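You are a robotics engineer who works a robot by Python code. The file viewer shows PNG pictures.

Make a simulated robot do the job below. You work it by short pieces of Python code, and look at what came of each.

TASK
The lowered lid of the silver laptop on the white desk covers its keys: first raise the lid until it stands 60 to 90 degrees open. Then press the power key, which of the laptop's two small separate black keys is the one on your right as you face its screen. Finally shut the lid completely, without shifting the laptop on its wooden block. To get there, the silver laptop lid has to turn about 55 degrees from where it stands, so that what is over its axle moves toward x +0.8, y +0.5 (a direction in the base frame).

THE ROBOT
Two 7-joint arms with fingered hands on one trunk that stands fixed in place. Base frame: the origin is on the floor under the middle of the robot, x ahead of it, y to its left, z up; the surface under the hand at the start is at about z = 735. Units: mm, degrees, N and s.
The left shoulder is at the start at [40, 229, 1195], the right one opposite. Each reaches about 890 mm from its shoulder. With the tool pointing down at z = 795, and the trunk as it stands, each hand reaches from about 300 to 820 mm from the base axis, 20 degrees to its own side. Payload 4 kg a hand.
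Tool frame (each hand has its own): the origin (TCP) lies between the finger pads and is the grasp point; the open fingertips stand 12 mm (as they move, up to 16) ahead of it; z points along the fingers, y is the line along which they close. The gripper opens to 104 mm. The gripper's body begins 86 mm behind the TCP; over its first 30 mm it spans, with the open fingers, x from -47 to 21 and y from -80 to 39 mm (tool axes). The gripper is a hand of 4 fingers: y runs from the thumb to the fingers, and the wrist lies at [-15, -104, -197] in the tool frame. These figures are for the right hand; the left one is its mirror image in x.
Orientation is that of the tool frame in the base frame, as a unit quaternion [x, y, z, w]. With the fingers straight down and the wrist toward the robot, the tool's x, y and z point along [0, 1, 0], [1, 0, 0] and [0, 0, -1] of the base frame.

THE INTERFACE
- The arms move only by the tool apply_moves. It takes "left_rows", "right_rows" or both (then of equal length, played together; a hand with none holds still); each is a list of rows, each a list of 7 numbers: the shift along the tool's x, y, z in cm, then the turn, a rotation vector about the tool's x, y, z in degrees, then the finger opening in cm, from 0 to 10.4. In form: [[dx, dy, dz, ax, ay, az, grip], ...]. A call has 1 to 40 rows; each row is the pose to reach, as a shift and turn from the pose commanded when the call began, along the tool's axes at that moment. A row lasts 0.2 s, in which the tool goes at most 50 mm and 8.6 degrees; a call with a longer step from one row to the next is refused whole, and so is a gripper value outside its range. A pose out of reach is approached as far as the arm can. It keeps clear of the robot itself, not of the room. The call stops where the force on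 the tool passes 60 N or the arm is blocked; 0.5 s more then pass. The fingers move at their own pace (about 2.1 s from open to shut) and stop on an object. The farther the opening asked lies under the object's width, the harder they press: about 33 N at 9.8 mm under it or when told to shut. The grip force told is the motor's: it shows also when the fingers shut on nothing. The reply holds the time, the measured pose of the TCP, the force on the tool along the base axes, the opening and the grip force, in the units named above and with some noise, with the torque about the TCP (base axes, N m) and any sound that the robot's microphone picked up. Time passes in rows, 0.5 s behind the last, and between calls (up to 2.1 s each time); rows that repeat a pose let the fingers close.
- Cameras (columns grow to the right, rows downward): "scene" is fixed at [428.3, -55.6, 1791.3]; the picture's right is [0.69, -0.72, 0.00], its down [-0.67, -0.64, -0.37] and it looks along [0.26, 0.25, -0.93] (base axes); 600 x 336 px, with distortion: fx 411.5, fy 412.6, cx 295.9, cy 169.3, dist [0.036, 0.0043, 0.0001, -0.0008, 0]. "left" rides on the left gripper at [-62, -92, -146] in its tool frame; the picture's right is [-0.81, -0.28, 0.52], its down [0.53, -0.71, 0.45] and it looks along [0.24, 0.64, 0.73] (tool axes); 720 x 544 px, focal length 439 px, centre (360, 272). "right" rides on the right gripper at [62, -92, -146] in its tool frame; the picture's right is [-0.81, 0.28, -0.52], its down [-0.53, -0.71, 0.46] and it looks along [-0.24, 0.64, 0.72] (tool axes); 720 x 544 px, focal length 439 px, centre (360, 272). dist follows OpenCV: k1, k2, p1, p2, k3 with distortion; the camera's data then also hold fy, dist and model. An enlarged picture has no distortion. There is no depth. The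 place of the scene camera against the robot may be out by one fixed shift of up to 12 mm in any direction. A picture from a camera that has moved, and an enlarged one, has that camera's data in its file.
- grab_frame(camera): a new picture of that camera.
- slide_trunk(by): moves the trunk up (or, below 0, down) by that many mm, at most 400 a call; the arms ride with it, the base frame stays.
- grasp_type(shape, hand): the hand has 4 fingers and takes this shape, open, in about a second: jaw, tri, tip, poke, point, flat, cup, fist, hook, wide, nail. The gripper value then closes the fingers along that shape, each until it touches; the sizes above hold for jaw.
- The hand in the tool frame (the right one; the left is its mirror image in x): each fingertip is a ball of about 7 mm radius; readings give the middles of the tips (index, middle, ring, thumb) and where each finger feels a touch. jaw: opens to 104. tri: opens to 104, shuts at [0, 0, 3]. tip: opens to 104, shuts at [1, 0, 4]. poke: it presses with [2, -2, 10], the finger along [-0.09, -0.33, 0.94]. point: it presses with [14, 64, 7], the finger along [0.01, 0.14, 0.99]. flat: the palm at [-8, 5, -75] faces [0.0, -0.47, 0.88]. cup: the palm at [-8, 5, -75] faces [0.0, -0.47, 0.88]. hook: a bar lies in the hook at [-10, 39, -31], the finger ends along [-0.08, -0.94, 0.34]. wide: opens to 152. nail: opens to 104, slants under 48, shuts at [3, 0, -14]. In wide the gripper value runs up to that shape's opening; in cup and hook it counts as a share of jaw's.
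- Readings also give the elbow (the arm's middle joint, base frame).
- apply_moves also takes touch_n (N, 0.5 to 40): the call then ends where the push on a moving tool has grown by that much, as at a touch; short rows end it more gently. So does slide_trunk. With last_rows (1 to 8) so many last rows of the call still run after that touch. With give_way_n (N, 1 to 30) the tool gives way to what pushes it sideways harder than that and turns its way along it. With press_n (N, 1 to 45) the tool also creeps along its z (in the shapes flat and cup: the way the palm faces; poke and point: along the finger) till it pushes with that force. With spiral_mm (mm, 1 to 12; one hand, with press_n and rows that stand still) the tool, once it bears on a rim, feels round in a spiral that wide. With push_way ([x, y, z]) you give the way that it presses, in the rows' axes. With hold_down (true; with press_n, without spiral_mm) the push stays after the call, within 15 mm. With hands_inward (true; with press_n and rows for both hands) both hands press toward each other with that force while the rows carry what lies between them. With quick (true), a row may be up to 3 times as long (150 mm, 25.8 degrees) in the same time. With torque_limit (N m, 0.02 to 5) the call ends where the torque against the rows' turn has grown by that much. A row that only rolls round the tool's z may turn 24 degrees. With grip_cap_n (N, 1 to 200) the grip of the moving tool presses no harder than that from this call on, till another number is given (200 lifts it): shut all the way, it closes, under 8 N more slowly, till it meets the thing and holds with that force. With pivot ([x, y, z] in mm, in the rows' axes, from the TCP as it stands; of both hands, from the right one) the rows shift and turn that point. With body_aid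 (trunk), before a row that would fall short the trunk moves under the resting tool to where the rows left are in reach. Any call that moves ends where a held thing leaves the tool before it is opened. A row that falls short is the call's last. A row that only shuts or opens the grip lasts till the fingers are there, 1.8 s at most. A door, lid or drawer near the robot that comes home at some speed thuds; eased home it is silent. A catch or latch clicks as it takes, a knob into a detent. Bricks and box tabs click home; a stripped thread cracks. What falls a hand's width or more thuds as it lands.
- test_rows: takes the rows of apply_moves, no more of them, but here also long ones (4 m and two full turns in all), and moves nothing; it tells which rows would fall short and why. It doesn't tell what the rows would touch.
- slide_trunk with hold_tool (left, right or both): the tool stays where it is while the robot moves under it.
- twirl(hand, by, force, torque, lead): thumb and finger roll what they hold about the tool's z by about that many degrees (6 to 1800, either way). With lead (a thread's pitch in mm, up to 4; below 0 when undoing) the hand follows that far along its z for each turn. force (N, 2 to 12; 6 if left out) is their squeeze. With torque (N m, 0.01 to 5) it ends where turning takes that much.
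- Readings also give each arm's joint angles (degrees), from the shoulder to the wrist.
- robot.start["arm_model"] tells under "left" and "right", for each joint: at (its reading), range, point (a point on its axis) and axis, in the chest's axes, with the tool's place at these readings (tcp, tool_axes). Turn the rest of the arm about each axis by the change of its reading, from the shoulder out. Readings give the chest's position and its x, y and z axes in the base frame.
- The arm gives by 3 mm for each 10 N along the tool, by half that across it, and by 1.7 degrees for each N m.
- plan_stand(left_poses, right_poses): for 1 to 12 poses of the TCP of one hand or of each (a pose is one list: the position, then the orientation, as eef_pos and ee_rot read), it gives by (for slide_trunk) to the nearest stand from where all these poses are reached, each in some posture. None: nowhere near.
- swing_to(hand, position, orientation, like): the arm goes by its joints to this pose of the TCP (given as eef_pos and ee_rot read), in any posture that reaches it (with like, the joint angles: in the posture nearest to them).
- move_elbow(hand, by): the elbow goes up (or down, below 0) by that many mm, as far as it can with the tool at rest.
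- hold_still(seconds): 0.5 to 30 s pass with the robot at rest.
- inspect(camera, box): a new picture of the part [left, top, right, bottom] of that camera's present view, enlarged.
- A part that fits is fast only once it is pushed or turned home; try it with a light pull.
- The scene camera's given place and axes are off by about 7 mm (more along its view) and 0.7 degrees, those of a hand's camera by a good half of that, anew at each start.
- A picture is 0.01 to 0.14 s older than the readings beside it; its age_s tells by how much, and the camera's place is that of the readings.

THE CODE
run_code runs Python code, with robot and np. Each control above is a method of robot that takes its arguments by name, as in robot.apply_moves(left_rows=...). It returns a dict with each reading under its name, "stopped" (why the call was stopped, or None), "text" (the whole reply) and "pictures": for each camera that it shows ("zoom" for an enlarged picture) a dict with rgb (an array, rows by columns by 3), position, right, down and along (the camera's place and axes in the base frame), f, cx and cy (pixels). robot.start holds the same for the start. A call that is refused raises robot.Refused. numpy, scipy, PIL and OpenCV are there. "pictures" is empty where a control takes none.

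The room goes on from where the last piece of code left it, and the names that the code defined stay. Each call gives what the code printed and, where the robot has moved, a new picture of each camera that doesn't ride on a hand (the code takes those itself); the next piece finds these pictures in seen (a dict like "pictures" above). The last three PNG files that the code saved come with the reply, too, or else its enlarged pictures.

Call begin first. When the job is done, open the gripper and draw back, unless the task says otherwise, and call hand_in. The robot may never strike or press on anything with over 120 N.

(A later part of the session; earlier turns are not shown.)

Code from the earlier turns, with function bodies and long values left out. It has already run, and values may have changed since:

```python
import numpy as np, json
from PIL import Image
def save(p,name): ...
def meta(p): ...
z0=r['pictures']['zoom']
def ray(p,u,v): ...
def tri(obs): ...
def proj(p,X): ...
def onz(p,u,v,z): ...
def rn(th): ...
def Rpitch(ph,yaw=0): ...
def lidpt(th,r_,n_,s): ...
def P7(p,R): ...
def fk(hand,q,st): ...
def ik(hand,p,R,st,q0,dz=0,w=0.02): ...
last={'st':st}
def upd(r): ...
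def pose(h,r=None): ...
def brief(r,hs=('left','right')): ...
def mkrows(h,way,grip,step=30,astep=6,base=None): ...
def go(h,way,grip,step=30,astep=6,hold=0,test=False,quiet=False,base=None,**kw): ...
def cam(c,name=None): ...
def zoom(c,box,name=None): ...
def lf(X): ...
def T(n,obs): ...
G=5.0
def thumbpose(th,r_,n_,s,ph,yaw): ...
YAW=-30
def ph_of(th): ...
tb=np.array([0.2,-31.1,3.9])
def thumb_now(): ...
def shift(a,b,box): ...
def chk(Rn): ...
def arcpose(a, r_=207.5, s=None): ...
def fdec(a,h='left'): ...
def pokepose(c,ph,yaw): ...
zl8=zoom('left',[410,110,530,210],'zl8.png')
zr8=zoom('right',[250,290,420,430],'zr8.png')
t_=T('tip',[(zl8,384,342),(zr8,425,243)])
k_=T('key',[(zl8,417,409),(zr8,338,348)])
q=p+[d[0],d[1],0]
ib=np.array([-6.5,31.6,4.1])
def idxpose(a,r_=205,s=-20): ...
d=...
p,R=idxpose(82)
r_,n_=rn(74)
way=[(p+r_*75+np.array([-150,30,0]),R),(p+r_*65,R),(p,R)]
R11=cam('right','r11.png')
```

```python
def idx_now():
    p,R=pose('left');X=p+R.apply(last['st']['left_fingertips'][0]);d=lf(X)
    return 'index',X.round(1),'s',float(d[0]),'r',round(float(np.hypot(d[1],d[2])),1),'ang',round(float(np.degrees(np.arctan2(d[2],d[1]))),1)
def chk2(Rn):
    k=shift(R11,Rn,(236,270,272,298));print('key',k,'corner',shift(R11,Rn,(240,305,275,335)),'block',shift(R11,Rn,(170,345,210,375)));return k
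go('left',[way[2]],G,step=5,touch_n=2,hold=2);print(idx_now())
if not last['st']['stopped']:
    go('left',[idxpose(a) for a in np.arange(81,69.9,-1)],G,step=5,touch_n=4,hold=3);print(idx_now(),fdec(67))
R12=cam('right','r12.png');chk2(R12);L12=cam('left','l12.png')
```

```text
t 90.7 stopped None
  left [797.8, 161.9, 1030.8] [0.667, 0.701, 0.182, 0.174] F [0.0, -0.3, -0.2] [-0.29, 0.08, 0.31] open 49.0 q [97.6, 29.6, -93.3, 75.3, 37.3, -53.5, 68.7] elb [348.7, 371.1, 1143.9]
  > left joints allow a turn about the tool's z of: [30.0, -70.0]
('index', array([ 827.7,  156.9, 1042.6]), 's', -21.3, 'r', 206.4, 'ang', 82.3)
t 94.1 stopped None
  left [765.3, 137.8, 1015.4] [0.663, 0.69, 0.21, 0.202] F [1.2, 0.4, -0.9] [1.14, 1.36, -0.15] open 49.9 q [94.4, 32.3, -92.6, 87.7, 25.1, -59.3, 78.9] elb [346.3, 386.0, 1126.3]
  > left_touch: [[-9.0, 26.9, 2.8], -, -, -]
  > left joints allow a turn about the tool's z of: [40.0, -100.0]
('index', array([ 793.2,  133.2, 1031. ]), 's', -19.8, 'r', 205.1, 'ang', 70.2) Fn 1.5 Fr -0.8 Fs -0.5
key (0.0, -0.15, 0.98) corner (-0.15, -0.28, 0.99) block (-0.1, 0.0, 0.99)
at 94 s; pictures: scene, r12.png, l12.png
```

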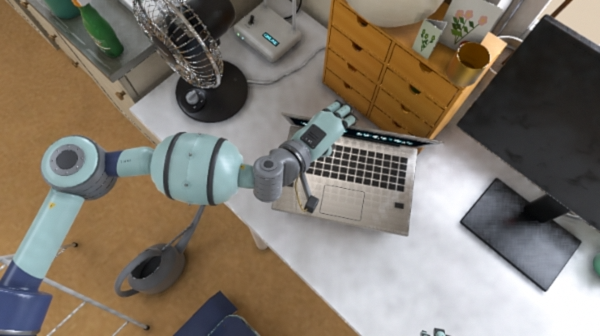

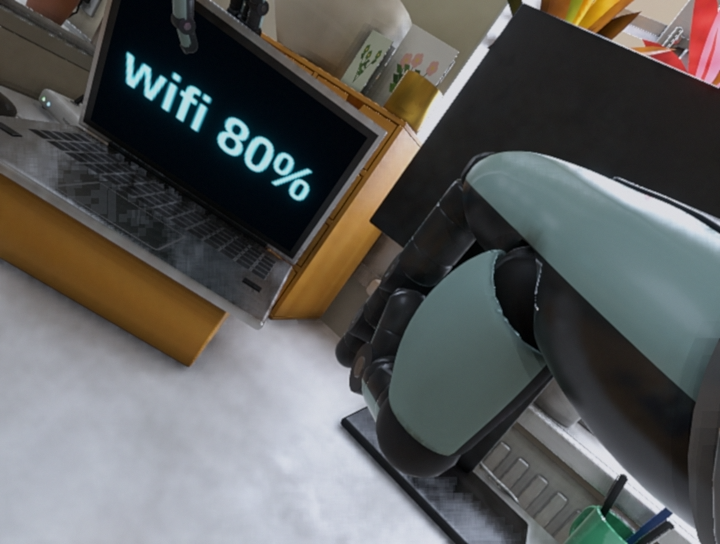

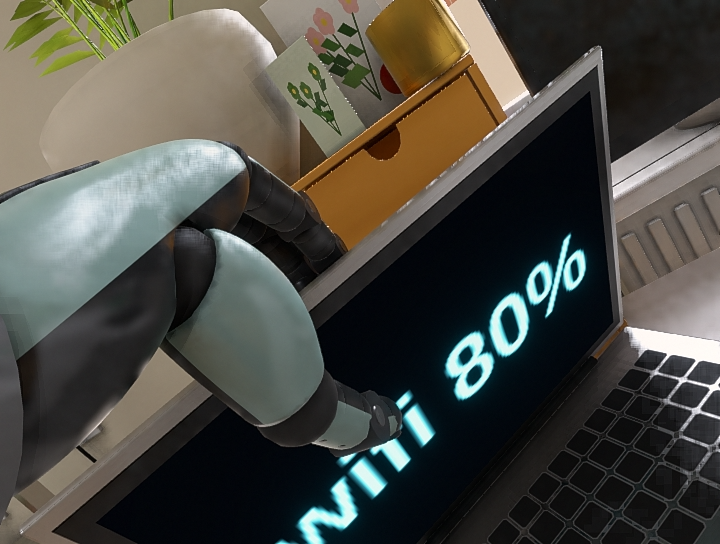

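```python
for a0,a1 in((69,56),(55,42),(41,28)):
    go('left',[idxpose(a) for a in np.arange(a0,a1-.1,-1)],G,step=5,touch_n=3,hold=3);print(idx_now(),fdec(a1-3))
    R12=cam('right','r12.png');k=chk2(R12)
    if last['st']['stopped'] or abs(k[0])>1.2 or abs(k[1])>1.2:break
L12=cam('left','l12.png')
```

```text
t 97.7 stopped None
  left [726.6, 113.5, 991.1] [0.648, 0.679, 0.249, 0.238] F [-0.5, 0.7, 0.4] [0.55, 0.77, 0.94] open 49.5 q [89.8, 33.4, -93.9, 98.7, 10.6, -67.6, 89.4] elb [342.2, 393.3, 1106.3]
  > left_touch: [[-7.8, 25.9, 4.1], -, -, -]
  > left joints allow a turn about the tool's z of: [70.0, -140.0]
('index', array([ 753. ,  108.5, 1009. ]), 's', -20.6, 'r', 206.9, 'ang', 55.8) Fn 1.3 Fr 0.2 Fs -0.4
key (-0.06, -0.09, 0.99) corner (-0.17, -0.19, 0.99) block (-0.08, 0.12, 0.99)
t 101.4 stopped None
  left [697.7, 95.9, 954.3] [0.631, 0.658, 0.297, 0.285] F [-0.1, -0.1, 1.1] [0.3, 0.45, 0.33] open 49.4 q [83.5, 32.6, -97.1, 104.1, -6.7, -74.7, 98.3] elb [345.7, 390.3, 1066.4]
  > left_touch: [[-7.8, 26.3, 5.6], -, -, -]
  > left joints allow a turn about the tool's z of: [350.0, -110.0]
('index', array([721.2,  90.7, 975.7]), 's', -22.6, 'r', 205.7, 'ang', 42.0) Fn 0.6 Fr -0.2 Fs -0.2
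key (-0.07, -0.07, 0.97) corner (-0.16, -0.19, 0.99) block (-0.24, 0.14, 0.99)
t 105.0 stopped None
  left [678.8, 77.6, 908.7] [0.603, 0.634, 0.35, 0.334] F [-0.4, -0.3, -0.1] [0.08, -0.2, 0.12] open 49.4 q [77.0, 29.0, -102.7, 102.6, -24.1, -81.7, 106.9] elb [344.3, 367.4, 1022.4]
  > left joints allow a turn about the tool's z of: [110.0, -160.0]
('index', array([698.6,  72.4, 933.6]), 's', -19.4, 'r', 205.3, 'ang', 27.8) Fn 0.1 Fr 0.1 Fs 0.2
key (0.05, -0.08, 0.97) corner (-0.06, -0.12, 0.99) block (-0.11, 0.13, 0.99)
at 105 s; pictures: scene, r12.png, l12.png
```

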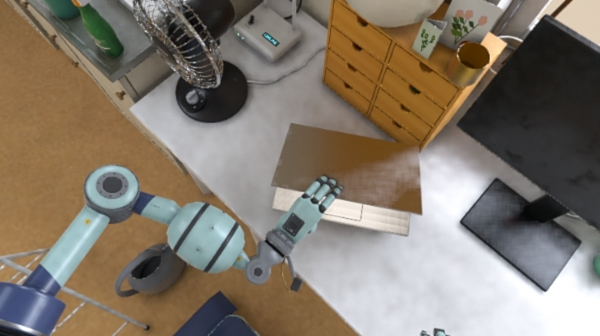

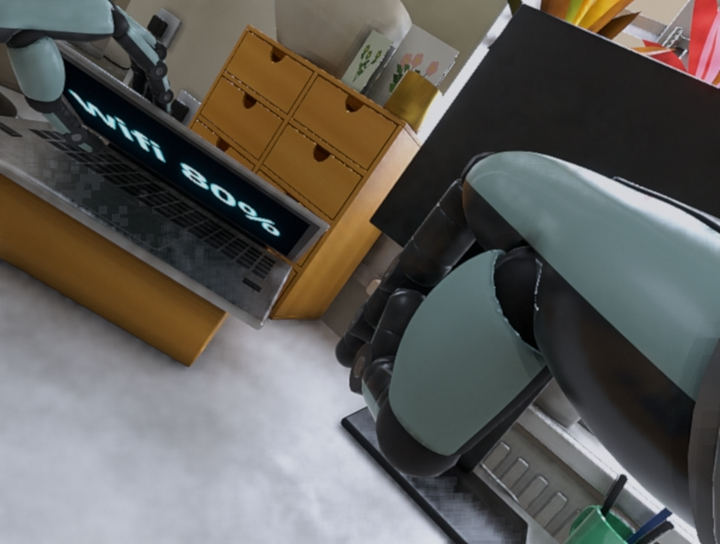

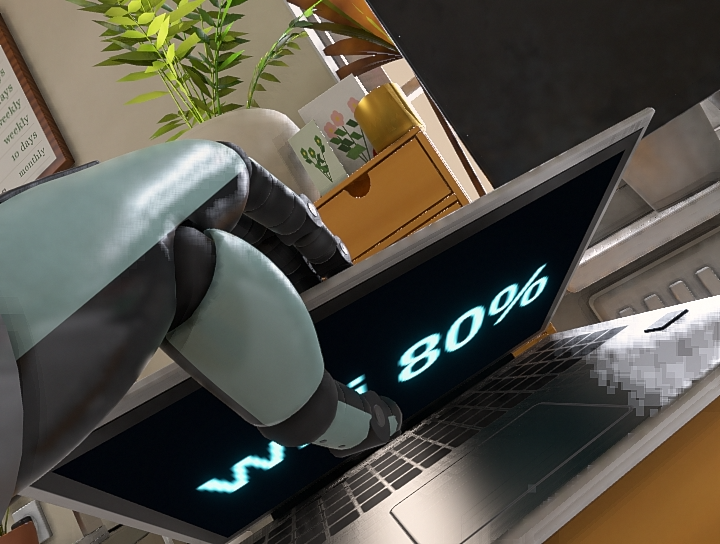

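```python
p,R=pose('left');r_,n_=rn(25)
w=[(p+n_*14,R),(p+n_*14+r_*75,R)]
go('left',w,G,step=6,touch_n=2)
ibp=np.array([-0.8,1.0,2.7])
def pk(a,r_=200,s=-10,ph=78,yaw=-40):
    R=Rpitch(ph,yaw);return (lidpt(a,r_,0,s)-R.apply(ibp),R)
p,R=pose('left')
w=[(p+[0,0,85],R),(pk(33)[0]+[-20,0,70],pk(33)[1])]
go('left',w+[pk(a) for a in range(33,-3,-5)],G,test=True)
if not last['st']['stopped']:
    go('left',w,G,step=15,astep=4,touch_n=3)
    r=upd(robot.grasp_type(shape='poke',hand='left'));r=upd(robot.hold_still(seconds=2.5));brief(r,('left',));print(r['left_fingertips'])
R13=cam('right','r13.png');chk2(R13)
```

```text
t 109.1 stopped None
  left [625.7, 46.6, 952.9] [0.603, 0.634, 0.35, 0.334] F [0.0, -0.1, 1.4] None open 49.7 q [78.1, 27.1, -99.7, 113.3, -21.3, -92.2, 99.3] elb [355.1, 357.1, 1035.6]
  > left joints allow a turn about the tool's z of: [110.0, -120.0]
21 every row is in reach
left fingertips at the last pose, as now bent (base frame): [[718.0, 44.0, 836.0], [721.0, 61.0, 837.0], [722.0, 77.0, 840.0], [656.0, 59.0, 824.0]]
t 116.0 stopped None
  left [696.6, 70.2, 1018.8] [0.75, 0.653, 0.071, 0.079] F [-0.4, 1.0, 0.4] None open 49.7 q [95.5, 27.3, -83.2, 86.9, 53.9, -69.4, 56.5] elb [358.7, 358.2, 1145.7]
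  > left joints allow a turn about the tool's z of: [90.0, -90.0]
t 120.1 stopped None
  left [696.3, 70.3, 1018.5] [0.749, 0.654, 0.071, 0.078] F [0.2, -0.2, 0.5] [-0.16, 0.01, 0.02] open 0.2 q [95.5, 27.3, -83.2, 87.0, 53.9, -69.6, 56.6] elb [358.7, 358.2, 1145.7]
[[-0.9, -0.3, 3.2], [8.5, -4.2, -47.2], [24.1, -6.7, -54.4], [-6.7, -3.2, -40.8]]
key (-0.2, -0.01, 0.96) corner (-0.28, -0.25, 0.99) block (-0.14, 0.09, 0.99)
at 120 s; pictures: scene, r13.png
```

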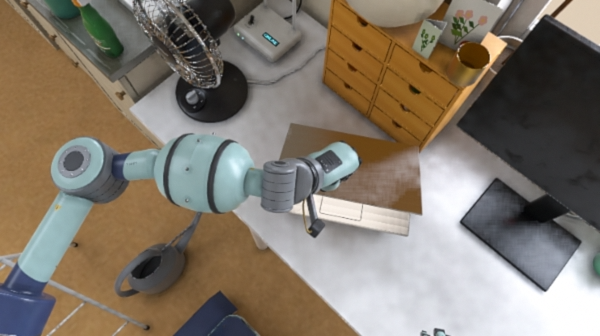

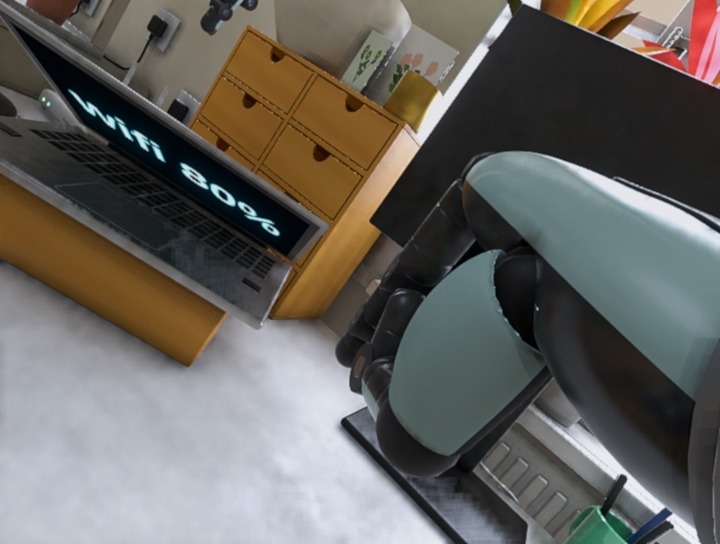

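```python
ibp=np.array(last['st']['left_fingertips'][0])
go('left',[pk(32,192)],0,step=6,touch_n=2,hold=1);print(idx_now())
go('left',[pk(a,188) for a in np.arange(31,8.9,-0.75)],0,step=5,touch_n=3,hold=3);print(idx_now(),fdec(6))
R14=cam('right','r14.png');chk2(R14);z14=zoom('right',[150,200,330,340],'z14.png')
```

```text
t 124.0 stopped None
  left [717.7, 76.7, 944.7] [0.749, 0.654, 0.071, 0.078] F [0.5, -1.2, 0.4] None open 0.2 q [88.2, 26.4, -84.7, 82.8, 47.6, -62.8, 57.0] elb [361.7, 355.8, 1103.2]
  > left joints allow a turn about the tool's z of: [80.0, -90.0]
('index', array([718. ,  75.8, 941.5]), 's', -11.8, 'r', 193.6, 'ang', 32.3)
t 130.9 stopped None
  left [700.8, 63.4, 870.3] [0.746, 0.658, 0.066, 0.078] F [0.0, 0.4, 0.3] [0.36, 0.1, 0.02] open 0.2 q [82.6, 26.0, -88.7, 85.4, 39.8, -60.3, 65.3] elb [363.7, 351.0, 1065.9]
  > left joints allow a turn about the tool's z of: [90.0, -90.0]
('index', array([701. ,  62.4, 867.1]), 's', -9.7, 'r', 187.3, 'ang', 8.9) Fn 0.1 Fr -0.4 Fs 0.1
key (-0.22, 0.34, 0.58) corner (3.02, 12.0, 0.68) block (-0.13, -0.01, 0.99)
at 131 s; pictures: scene, r14.png, z14.png
```

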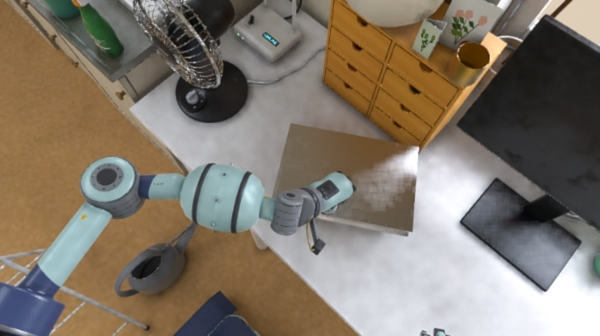

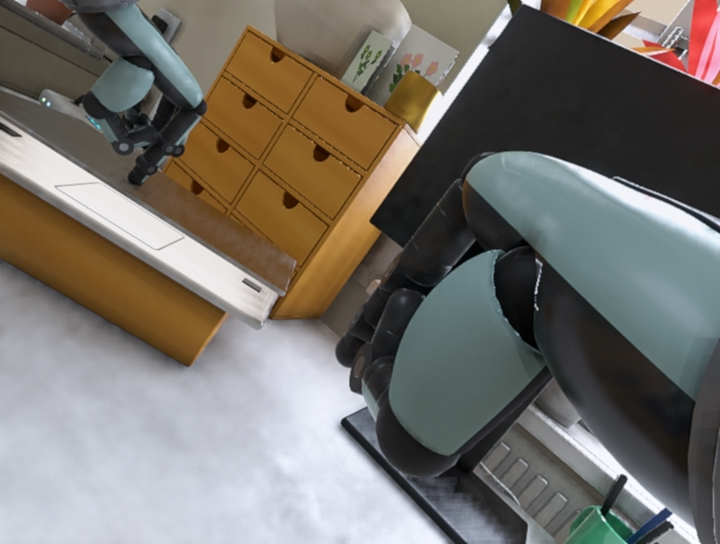

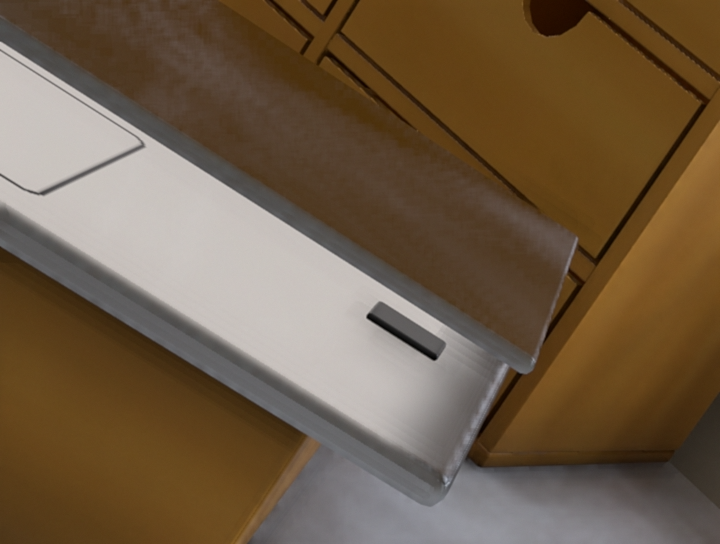

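```python
go('left',[pk(a,185) for a in np.arange(8.5,-1.6,-0.3)],0,step=5,touch_n=3);print(idx_now())
brief(upd(robot.hold_still(seconds=0.5)),('left',));print(idx_now())
R15=cam('right','r15.png');z15=zoom('right',[190,230,330,340],'z15.png')
```

```text
t 136.6 stopped stopped in row 26 (left hand): the force on the tool changed by as much as was asked; the commanded pose now lies on the row's line, as far along as the tool got
  left [699.4, 64.4, 850.0] [0.749, 0.654, 0.069, 0.078] F [0.3, -0.3, -0.2] None open 0.2 q [80.3, 25.8, -89.0, 84.9, 37.2, -58.9, 65.8] elb [359.4, 349.7, 1051.3]
  > left joints allow a turn about the tool's z of: [90.0, -90.0]
  > stopped in row 26 (left hand): the force on the tool changed by as much as was asked; the commanded pose now lies on the row's line, as far along as the tool got
('index', array([699.2,  62.7, 846.5]), 's', -10.9, 'r', 186.6, 'ang', 2.6)
t 137.1 stopped None
  left [699.7, 64.3, 850.1] [0.749, 0.654, 0.07, 0.079] F [0.6, -0.3, -0.4] [-0.38, 0.18, -0.27] open 0.2 q [80.3, 25.8, -89.0, 84.8, 37.2, -58.8, 65.8] elb [358.0, 352.5, 1054.8]
('index', array([697.3,  61.3, 848.4]), 's', -10.7, 'r', 189.1, 'ang', 3.2)
at 137 s; pictures: scene, r15.png, z15.png
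```

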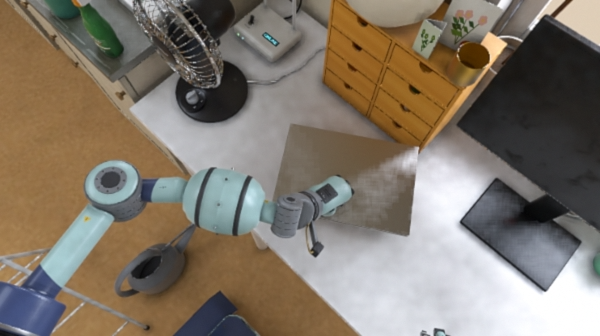

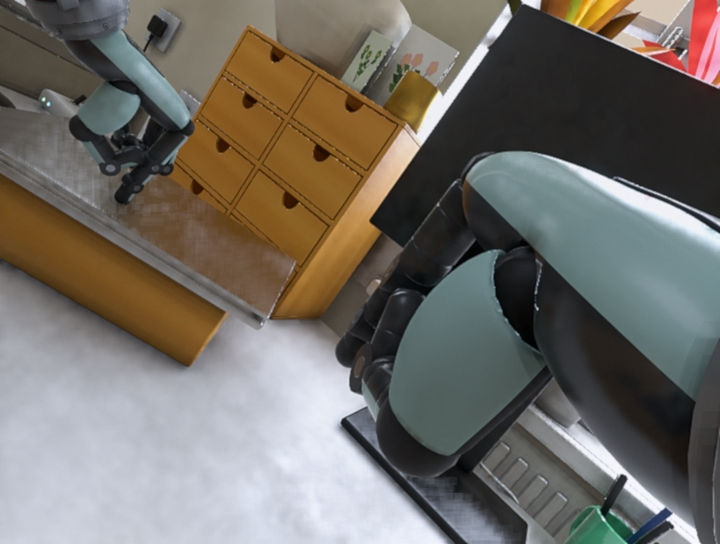

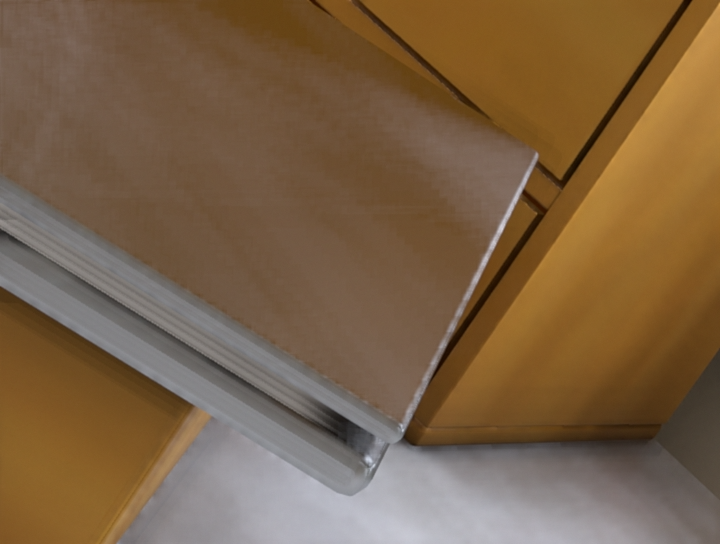

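```python
p,R=pose('left')
go('left',[(p+[0,0,-9],R)],0,step=0.4,touch_n=5);print(idx_now())
brief(upd(robot.hold_still(seconds=0.5)),('left',));print(idx_now())
z16=zoom('right',[190,230,330,340],'z16.png')
```

```text
t 139.7 stopped stopped in row 10 (left hand): the force on the tool changed by as much as was asked; the commanded pose now lies on the row's line, as far along as the tool got
  left [699.6, 64.3, 850.1] [0.749, 0.653, 0.071, 0.081] F [-0.8, -0.8, 1.3] None open 0.2 q [80.1, 25.9, -88.8, 84.9, 36.8, -58.7, 65.9] elb [360.9, 352.8, 1052.1]
  > left_touch: [[-3.4, 8.4, 12.3], -, -, -]
  > left joints allow a turn about the tool's z of: [90.0, -90.0]
  > stopped in row 10 (left hand): the force on the tool changed by as much as was asked; the commanded pose now lies on the row's line, as far along as the tool got
('index', array([703.9,  62.1, 847.1]), 's', -7.9, 'r', 183.0, 'ang', 2.8)
t 140.2 stopped None
  left [700.0, 63.4, 849.5] [0.749, 0.653, 0.071, 0.081] F [0.5, -1.4, 2.8] [0.12, -0.56, 1.96] open 0.2 q [80.1, 25.9, -88.8, 84.8, 36.8, -58.7, 65.9] elb [360.9, 352.8, 1052.1]
  > left_touch: [[-4.1, 7.7, 11.4], -, -, -]
('index', array([704.3,  61.2, 846.5]), 's', -6.9, 'r', 183.2, 'ang', 2.7)
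at 140 s; pictures: scene, z16.png
```

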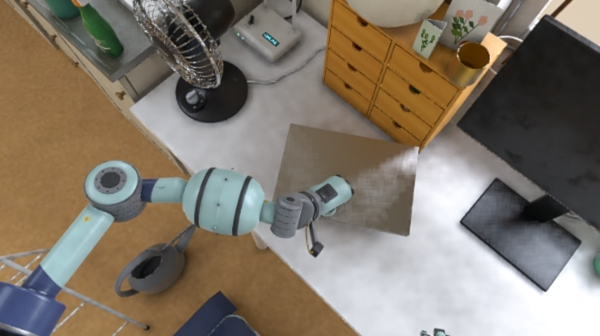

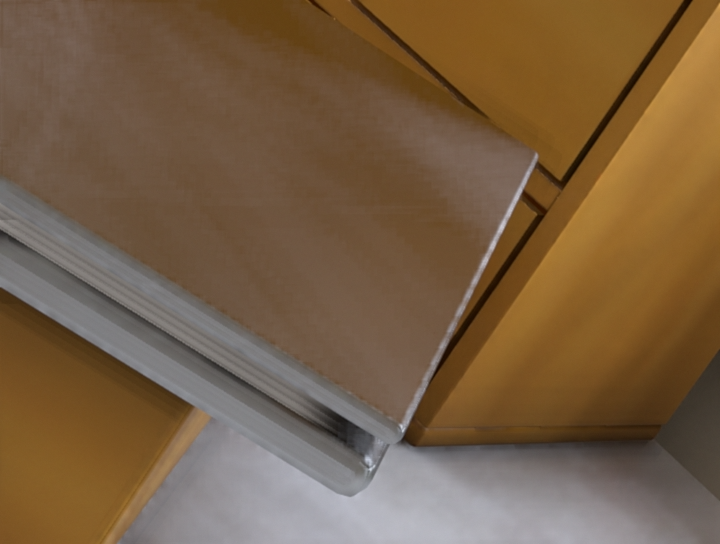

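```python
p,R=pose('left')
go('left',[(p+[0,0,30],R),(p+[-20,10,110],R)],0,step=8)
go('left',[(np.array([540,200,1020.]),Rpitch(80,-55))],0,step=25,astep=5,hold=2)
w=[(np.array([790,-320,880.]),Rpitch(55,-2))]
r=go('right',w,0,test=True)
if 'every row' in r['text']:
    go('right',w,0,step=15,touch_n=4,hold=2)
R17=cam('right','r17.png');L17=cam('left','l17.png');z3=zoom('scene',[250,100,450,260],'z3.png')
print(proj(R17,[757,-101,838]),proj(R17,[950,19,838]))
```

```text
t 143.6 stopped None
  left [679.9, 72.9, 957.4] [0.749, 0.654, 0.071, 0.08] F [0.5, 0.5, 0.2] None open 0.2 q [89.0, 29.6, -84.1, 92.7, 46.6, -68.1, 61.7] elb [353.9, 375.2, 1106.9]
  > left joints allow a turn about the tool's z of: [110.0, -110.0]
t 146.1 stopped None
  left [538.7, 200.0, 1020.7] [0.828, 0.554, 0.045, 0.074] F [0.5, -1.0, -0.1] [-0.06, 0.15, 0.24] open 0.2 q [93.1, 61.9, -76.3, 121.3, 69.9, -65.7, 41.5] elb [226.6, 520.5, 1127.8]
  > left joints allow a turn about the tool's z of: [190.0, -140.0]
8 every row is in reach
right fingertips at the last pose, as now bent (base frame): [[790.0, -317.0, 878.0], [768.0, -344.0, 916.0], [770.0, -361.0, 922.0], [764.0, -329.0, 912.0]]
t 155.5 stopped None
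  right [790.4, -320.7, 879.2] [0.476, 0.826, 0.262, 0.149] F [0.2, -0.3, 0.3] [-0.1, -0.19, -0.17] open 0.0 q [97.1, 38.7, -134.5, 52.6, -132.6, -26.0, -116.2] elb [321.0, -426.0, 1117.4]
  > right joints allow a turn about the tool's z of: [20.0, -20.0]
[-43.06096023 131.96839516] [134.95131965 123.26674966]
at 156 s; pictures: scene, r17.png, l17.png, z3.png
```

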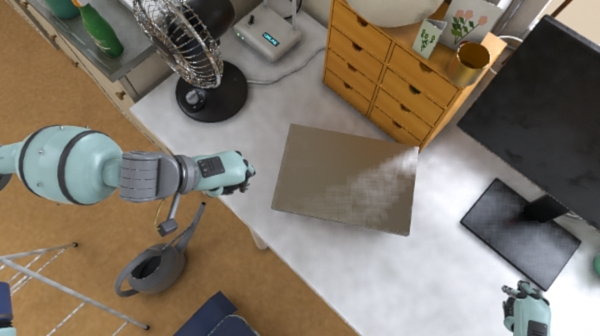

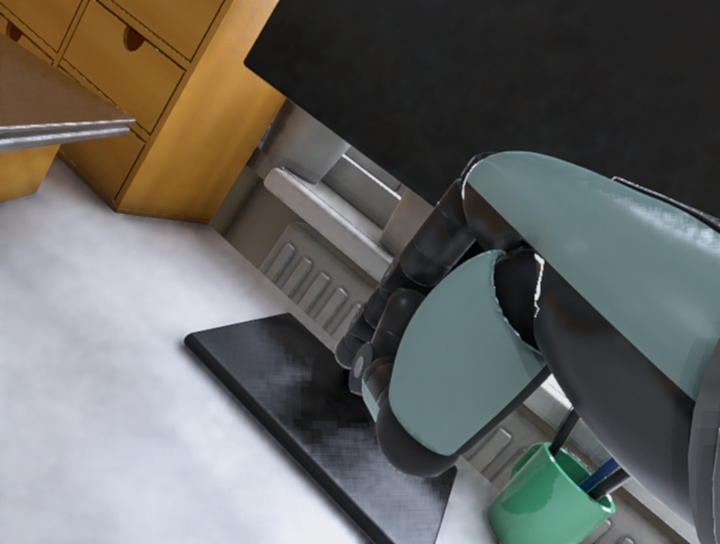

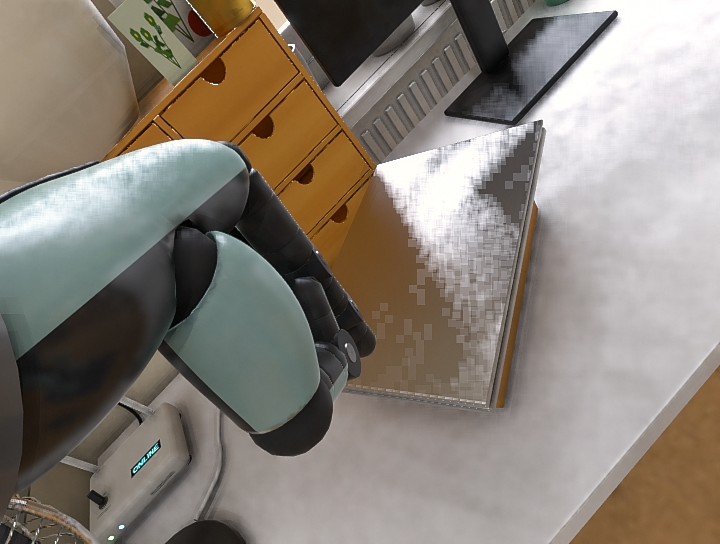

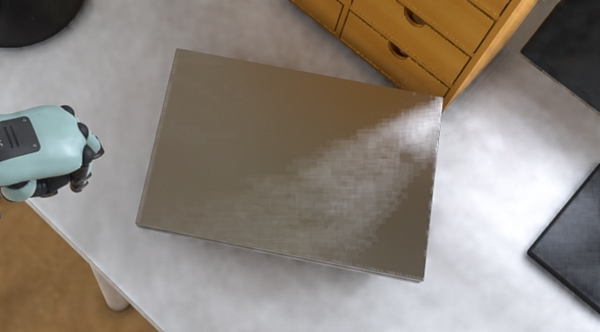

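```python
go('right',[(np.array([775,-290,870.]),Rpitch(55,8))],0,step=15,astep=3,hold=2)
R18=cam('right');a=proj(R18,[757,-101,838]);b=proj(R18,[950,19,838]);print(a,b)
z18=zoom('right',[max(0,a[0]-20),max(0,min(a[1],b[1])-60),b[0]+20,max(a[1],b[1])+60],'z18.png')
z19=zoom('left',[340,350,520,440],'z19.png')
Image.fromarray(np.vstack([z0['rgb'],z3['rgb']])).save('cmp.png')
```

```text
t 157.0 stopped None
  right [773.2, -290.1, 870.7] [0.399, 0.867, 0.272, 0.125] F [-0.3, -0.2, -0.8] [0.01, 0.0, -0.19] open 0.0 q [96.3, 36.5, -136.2, 49.6, -138.7, -36.3, -112.4] elb [327.9, -415.0, 1111.4]
  > right joints allow a turn about the tool's z of: [150.0, -10.0]
[ 95.53522434 169.40227024] [230.44298653 166.68573649]
at 157 s; pictures: scene, z18.png, z19.png, cmp.png
```

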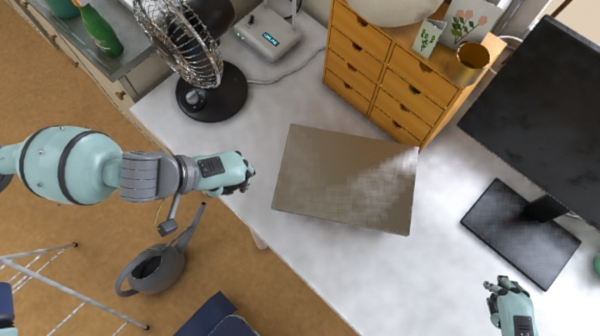

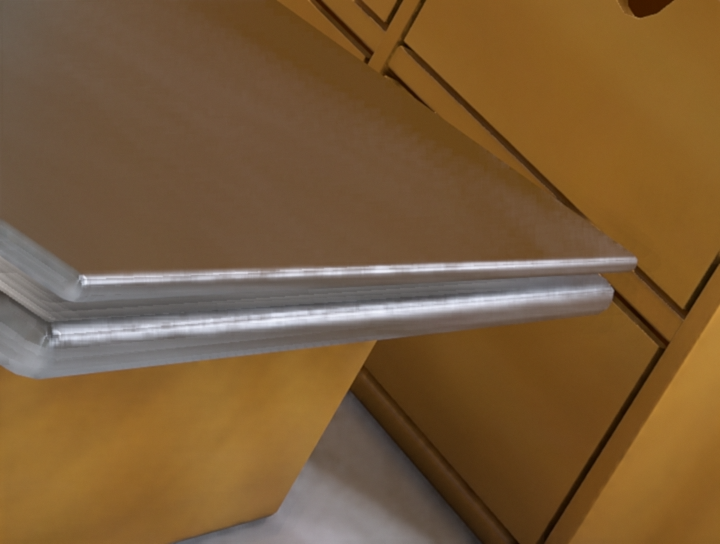

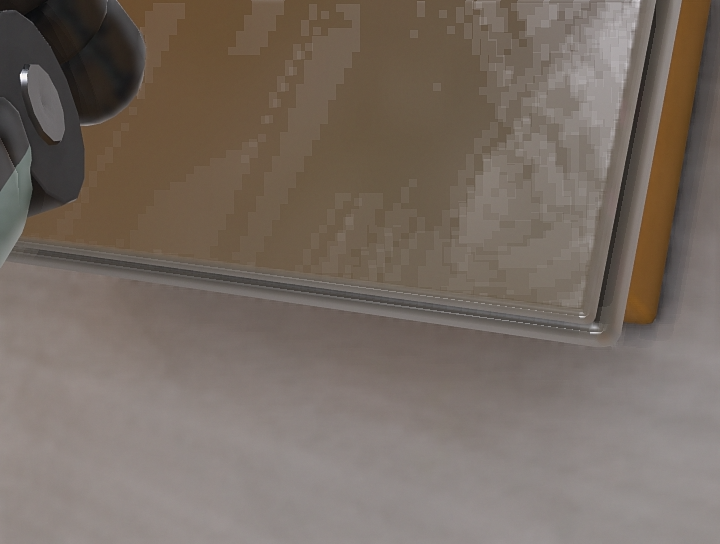

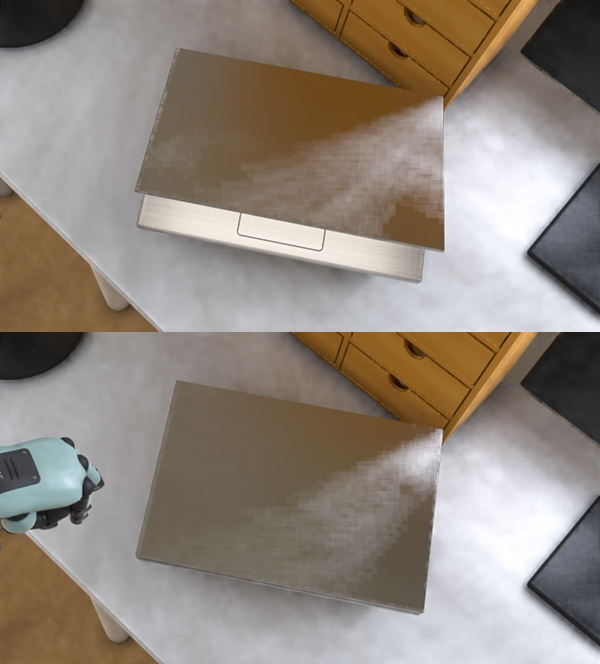

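```python
go('right',[(np.array([700,-290,960.]),Rpitch(55,-5)),(np.array([590,-260,1040.]),Rpitch(60,-15))],0,step=25,astep=5)
go('left',[(np.array([480,220,1090.]),Rpitch(80,-45))],0,step=25,astep=5)
for h in('left','right'):
    upd(robot.grasp_type(shape='jaw',hand=h))
r=upd(robot.apply_moves(left_rows=[[0,0,0,0,0,0,10.4]]*4,right_rows=[[0,0,0,0,0,0,10.4]]*4));brief(r)
z4=zoom('scene',[250,100,450,260],'z4.png')
for n,b in dict(FL=(125,215,150,236),FR=(408,272,432,292),BL=(168,40,195,62),cab=(380,35,415,62)).items(): print(n,shift(z0,z4,b))
```

```text
t 159.7 stopped None
  right [591.6, -258.5, 1040.8] [0.571, 0.777, 0.21, 0.158] F [0.1, -0.4, -0.1] None open 0.0 q [125.6, 69.8, -119.8, 121.1, -132.9, 35.7, -118.9] elb [165.4, -545.4, 1172.3]
  > right joints allow a turn about the tool's z of: [330.0, -10.0]
t 161.1 stopped None
  left [482.5, 218.6, 1090.1] [0.777, 0.623, 0.054, 0.068] F [0.7, 0.4, 0.2] None open 0.2 q [105.6, 64.8, -73.1, 128.5, 76.8, -80.7, 52.9] elb [201.6, 529.6, 1152.5]
  > left joints allow a turn about the tool's z of: [210.0, -150.0]
t 164.0 stopped None
  left [482.5, 218.3, 1090.0] [0.778, 0.623, 0.055, 0.067] F [0.1, 0.5, -0.8] [-0.12, -0.21, -0.17] open 103.3 q [105.6, 64.8, -73.2, 128.5, 76.8, -80.7, 52.8] elb [201.6, 529.6, 1152.5]
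  right [592.6, -258.9, 1040.4] [0.571, 0.778, 0.211, 0.156] F [0.2, 0.6, -0.7] [0.16, 0.02, 0.29] open 103.1 q [125.5, 69.8, -119.9, 121.2, -132.8, 35.6, -118.9] elb [165.4, -545.4, 1172.3]
  > left joints allow a turn about the tool's z of: [210.0, -150.0]
  > right joints allow a turn about the tool's z of: [330.0, -10.0]
FL (-12.0, -12.0, -0.01)
FR (1.85, -1.36, 0.91)
BL (-0.11, 0.47, 0.94)
cab (0.08, -0.01, 0.99)
at 164 s; pictures: scene, z4.png
```

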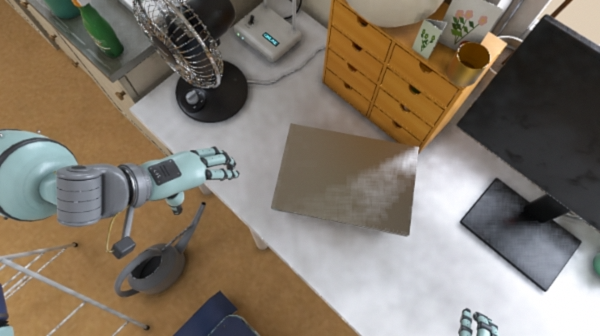

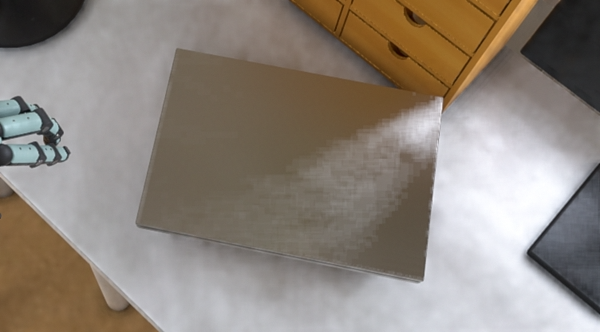

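Request:
hand_in()

```text
Handed in.
```

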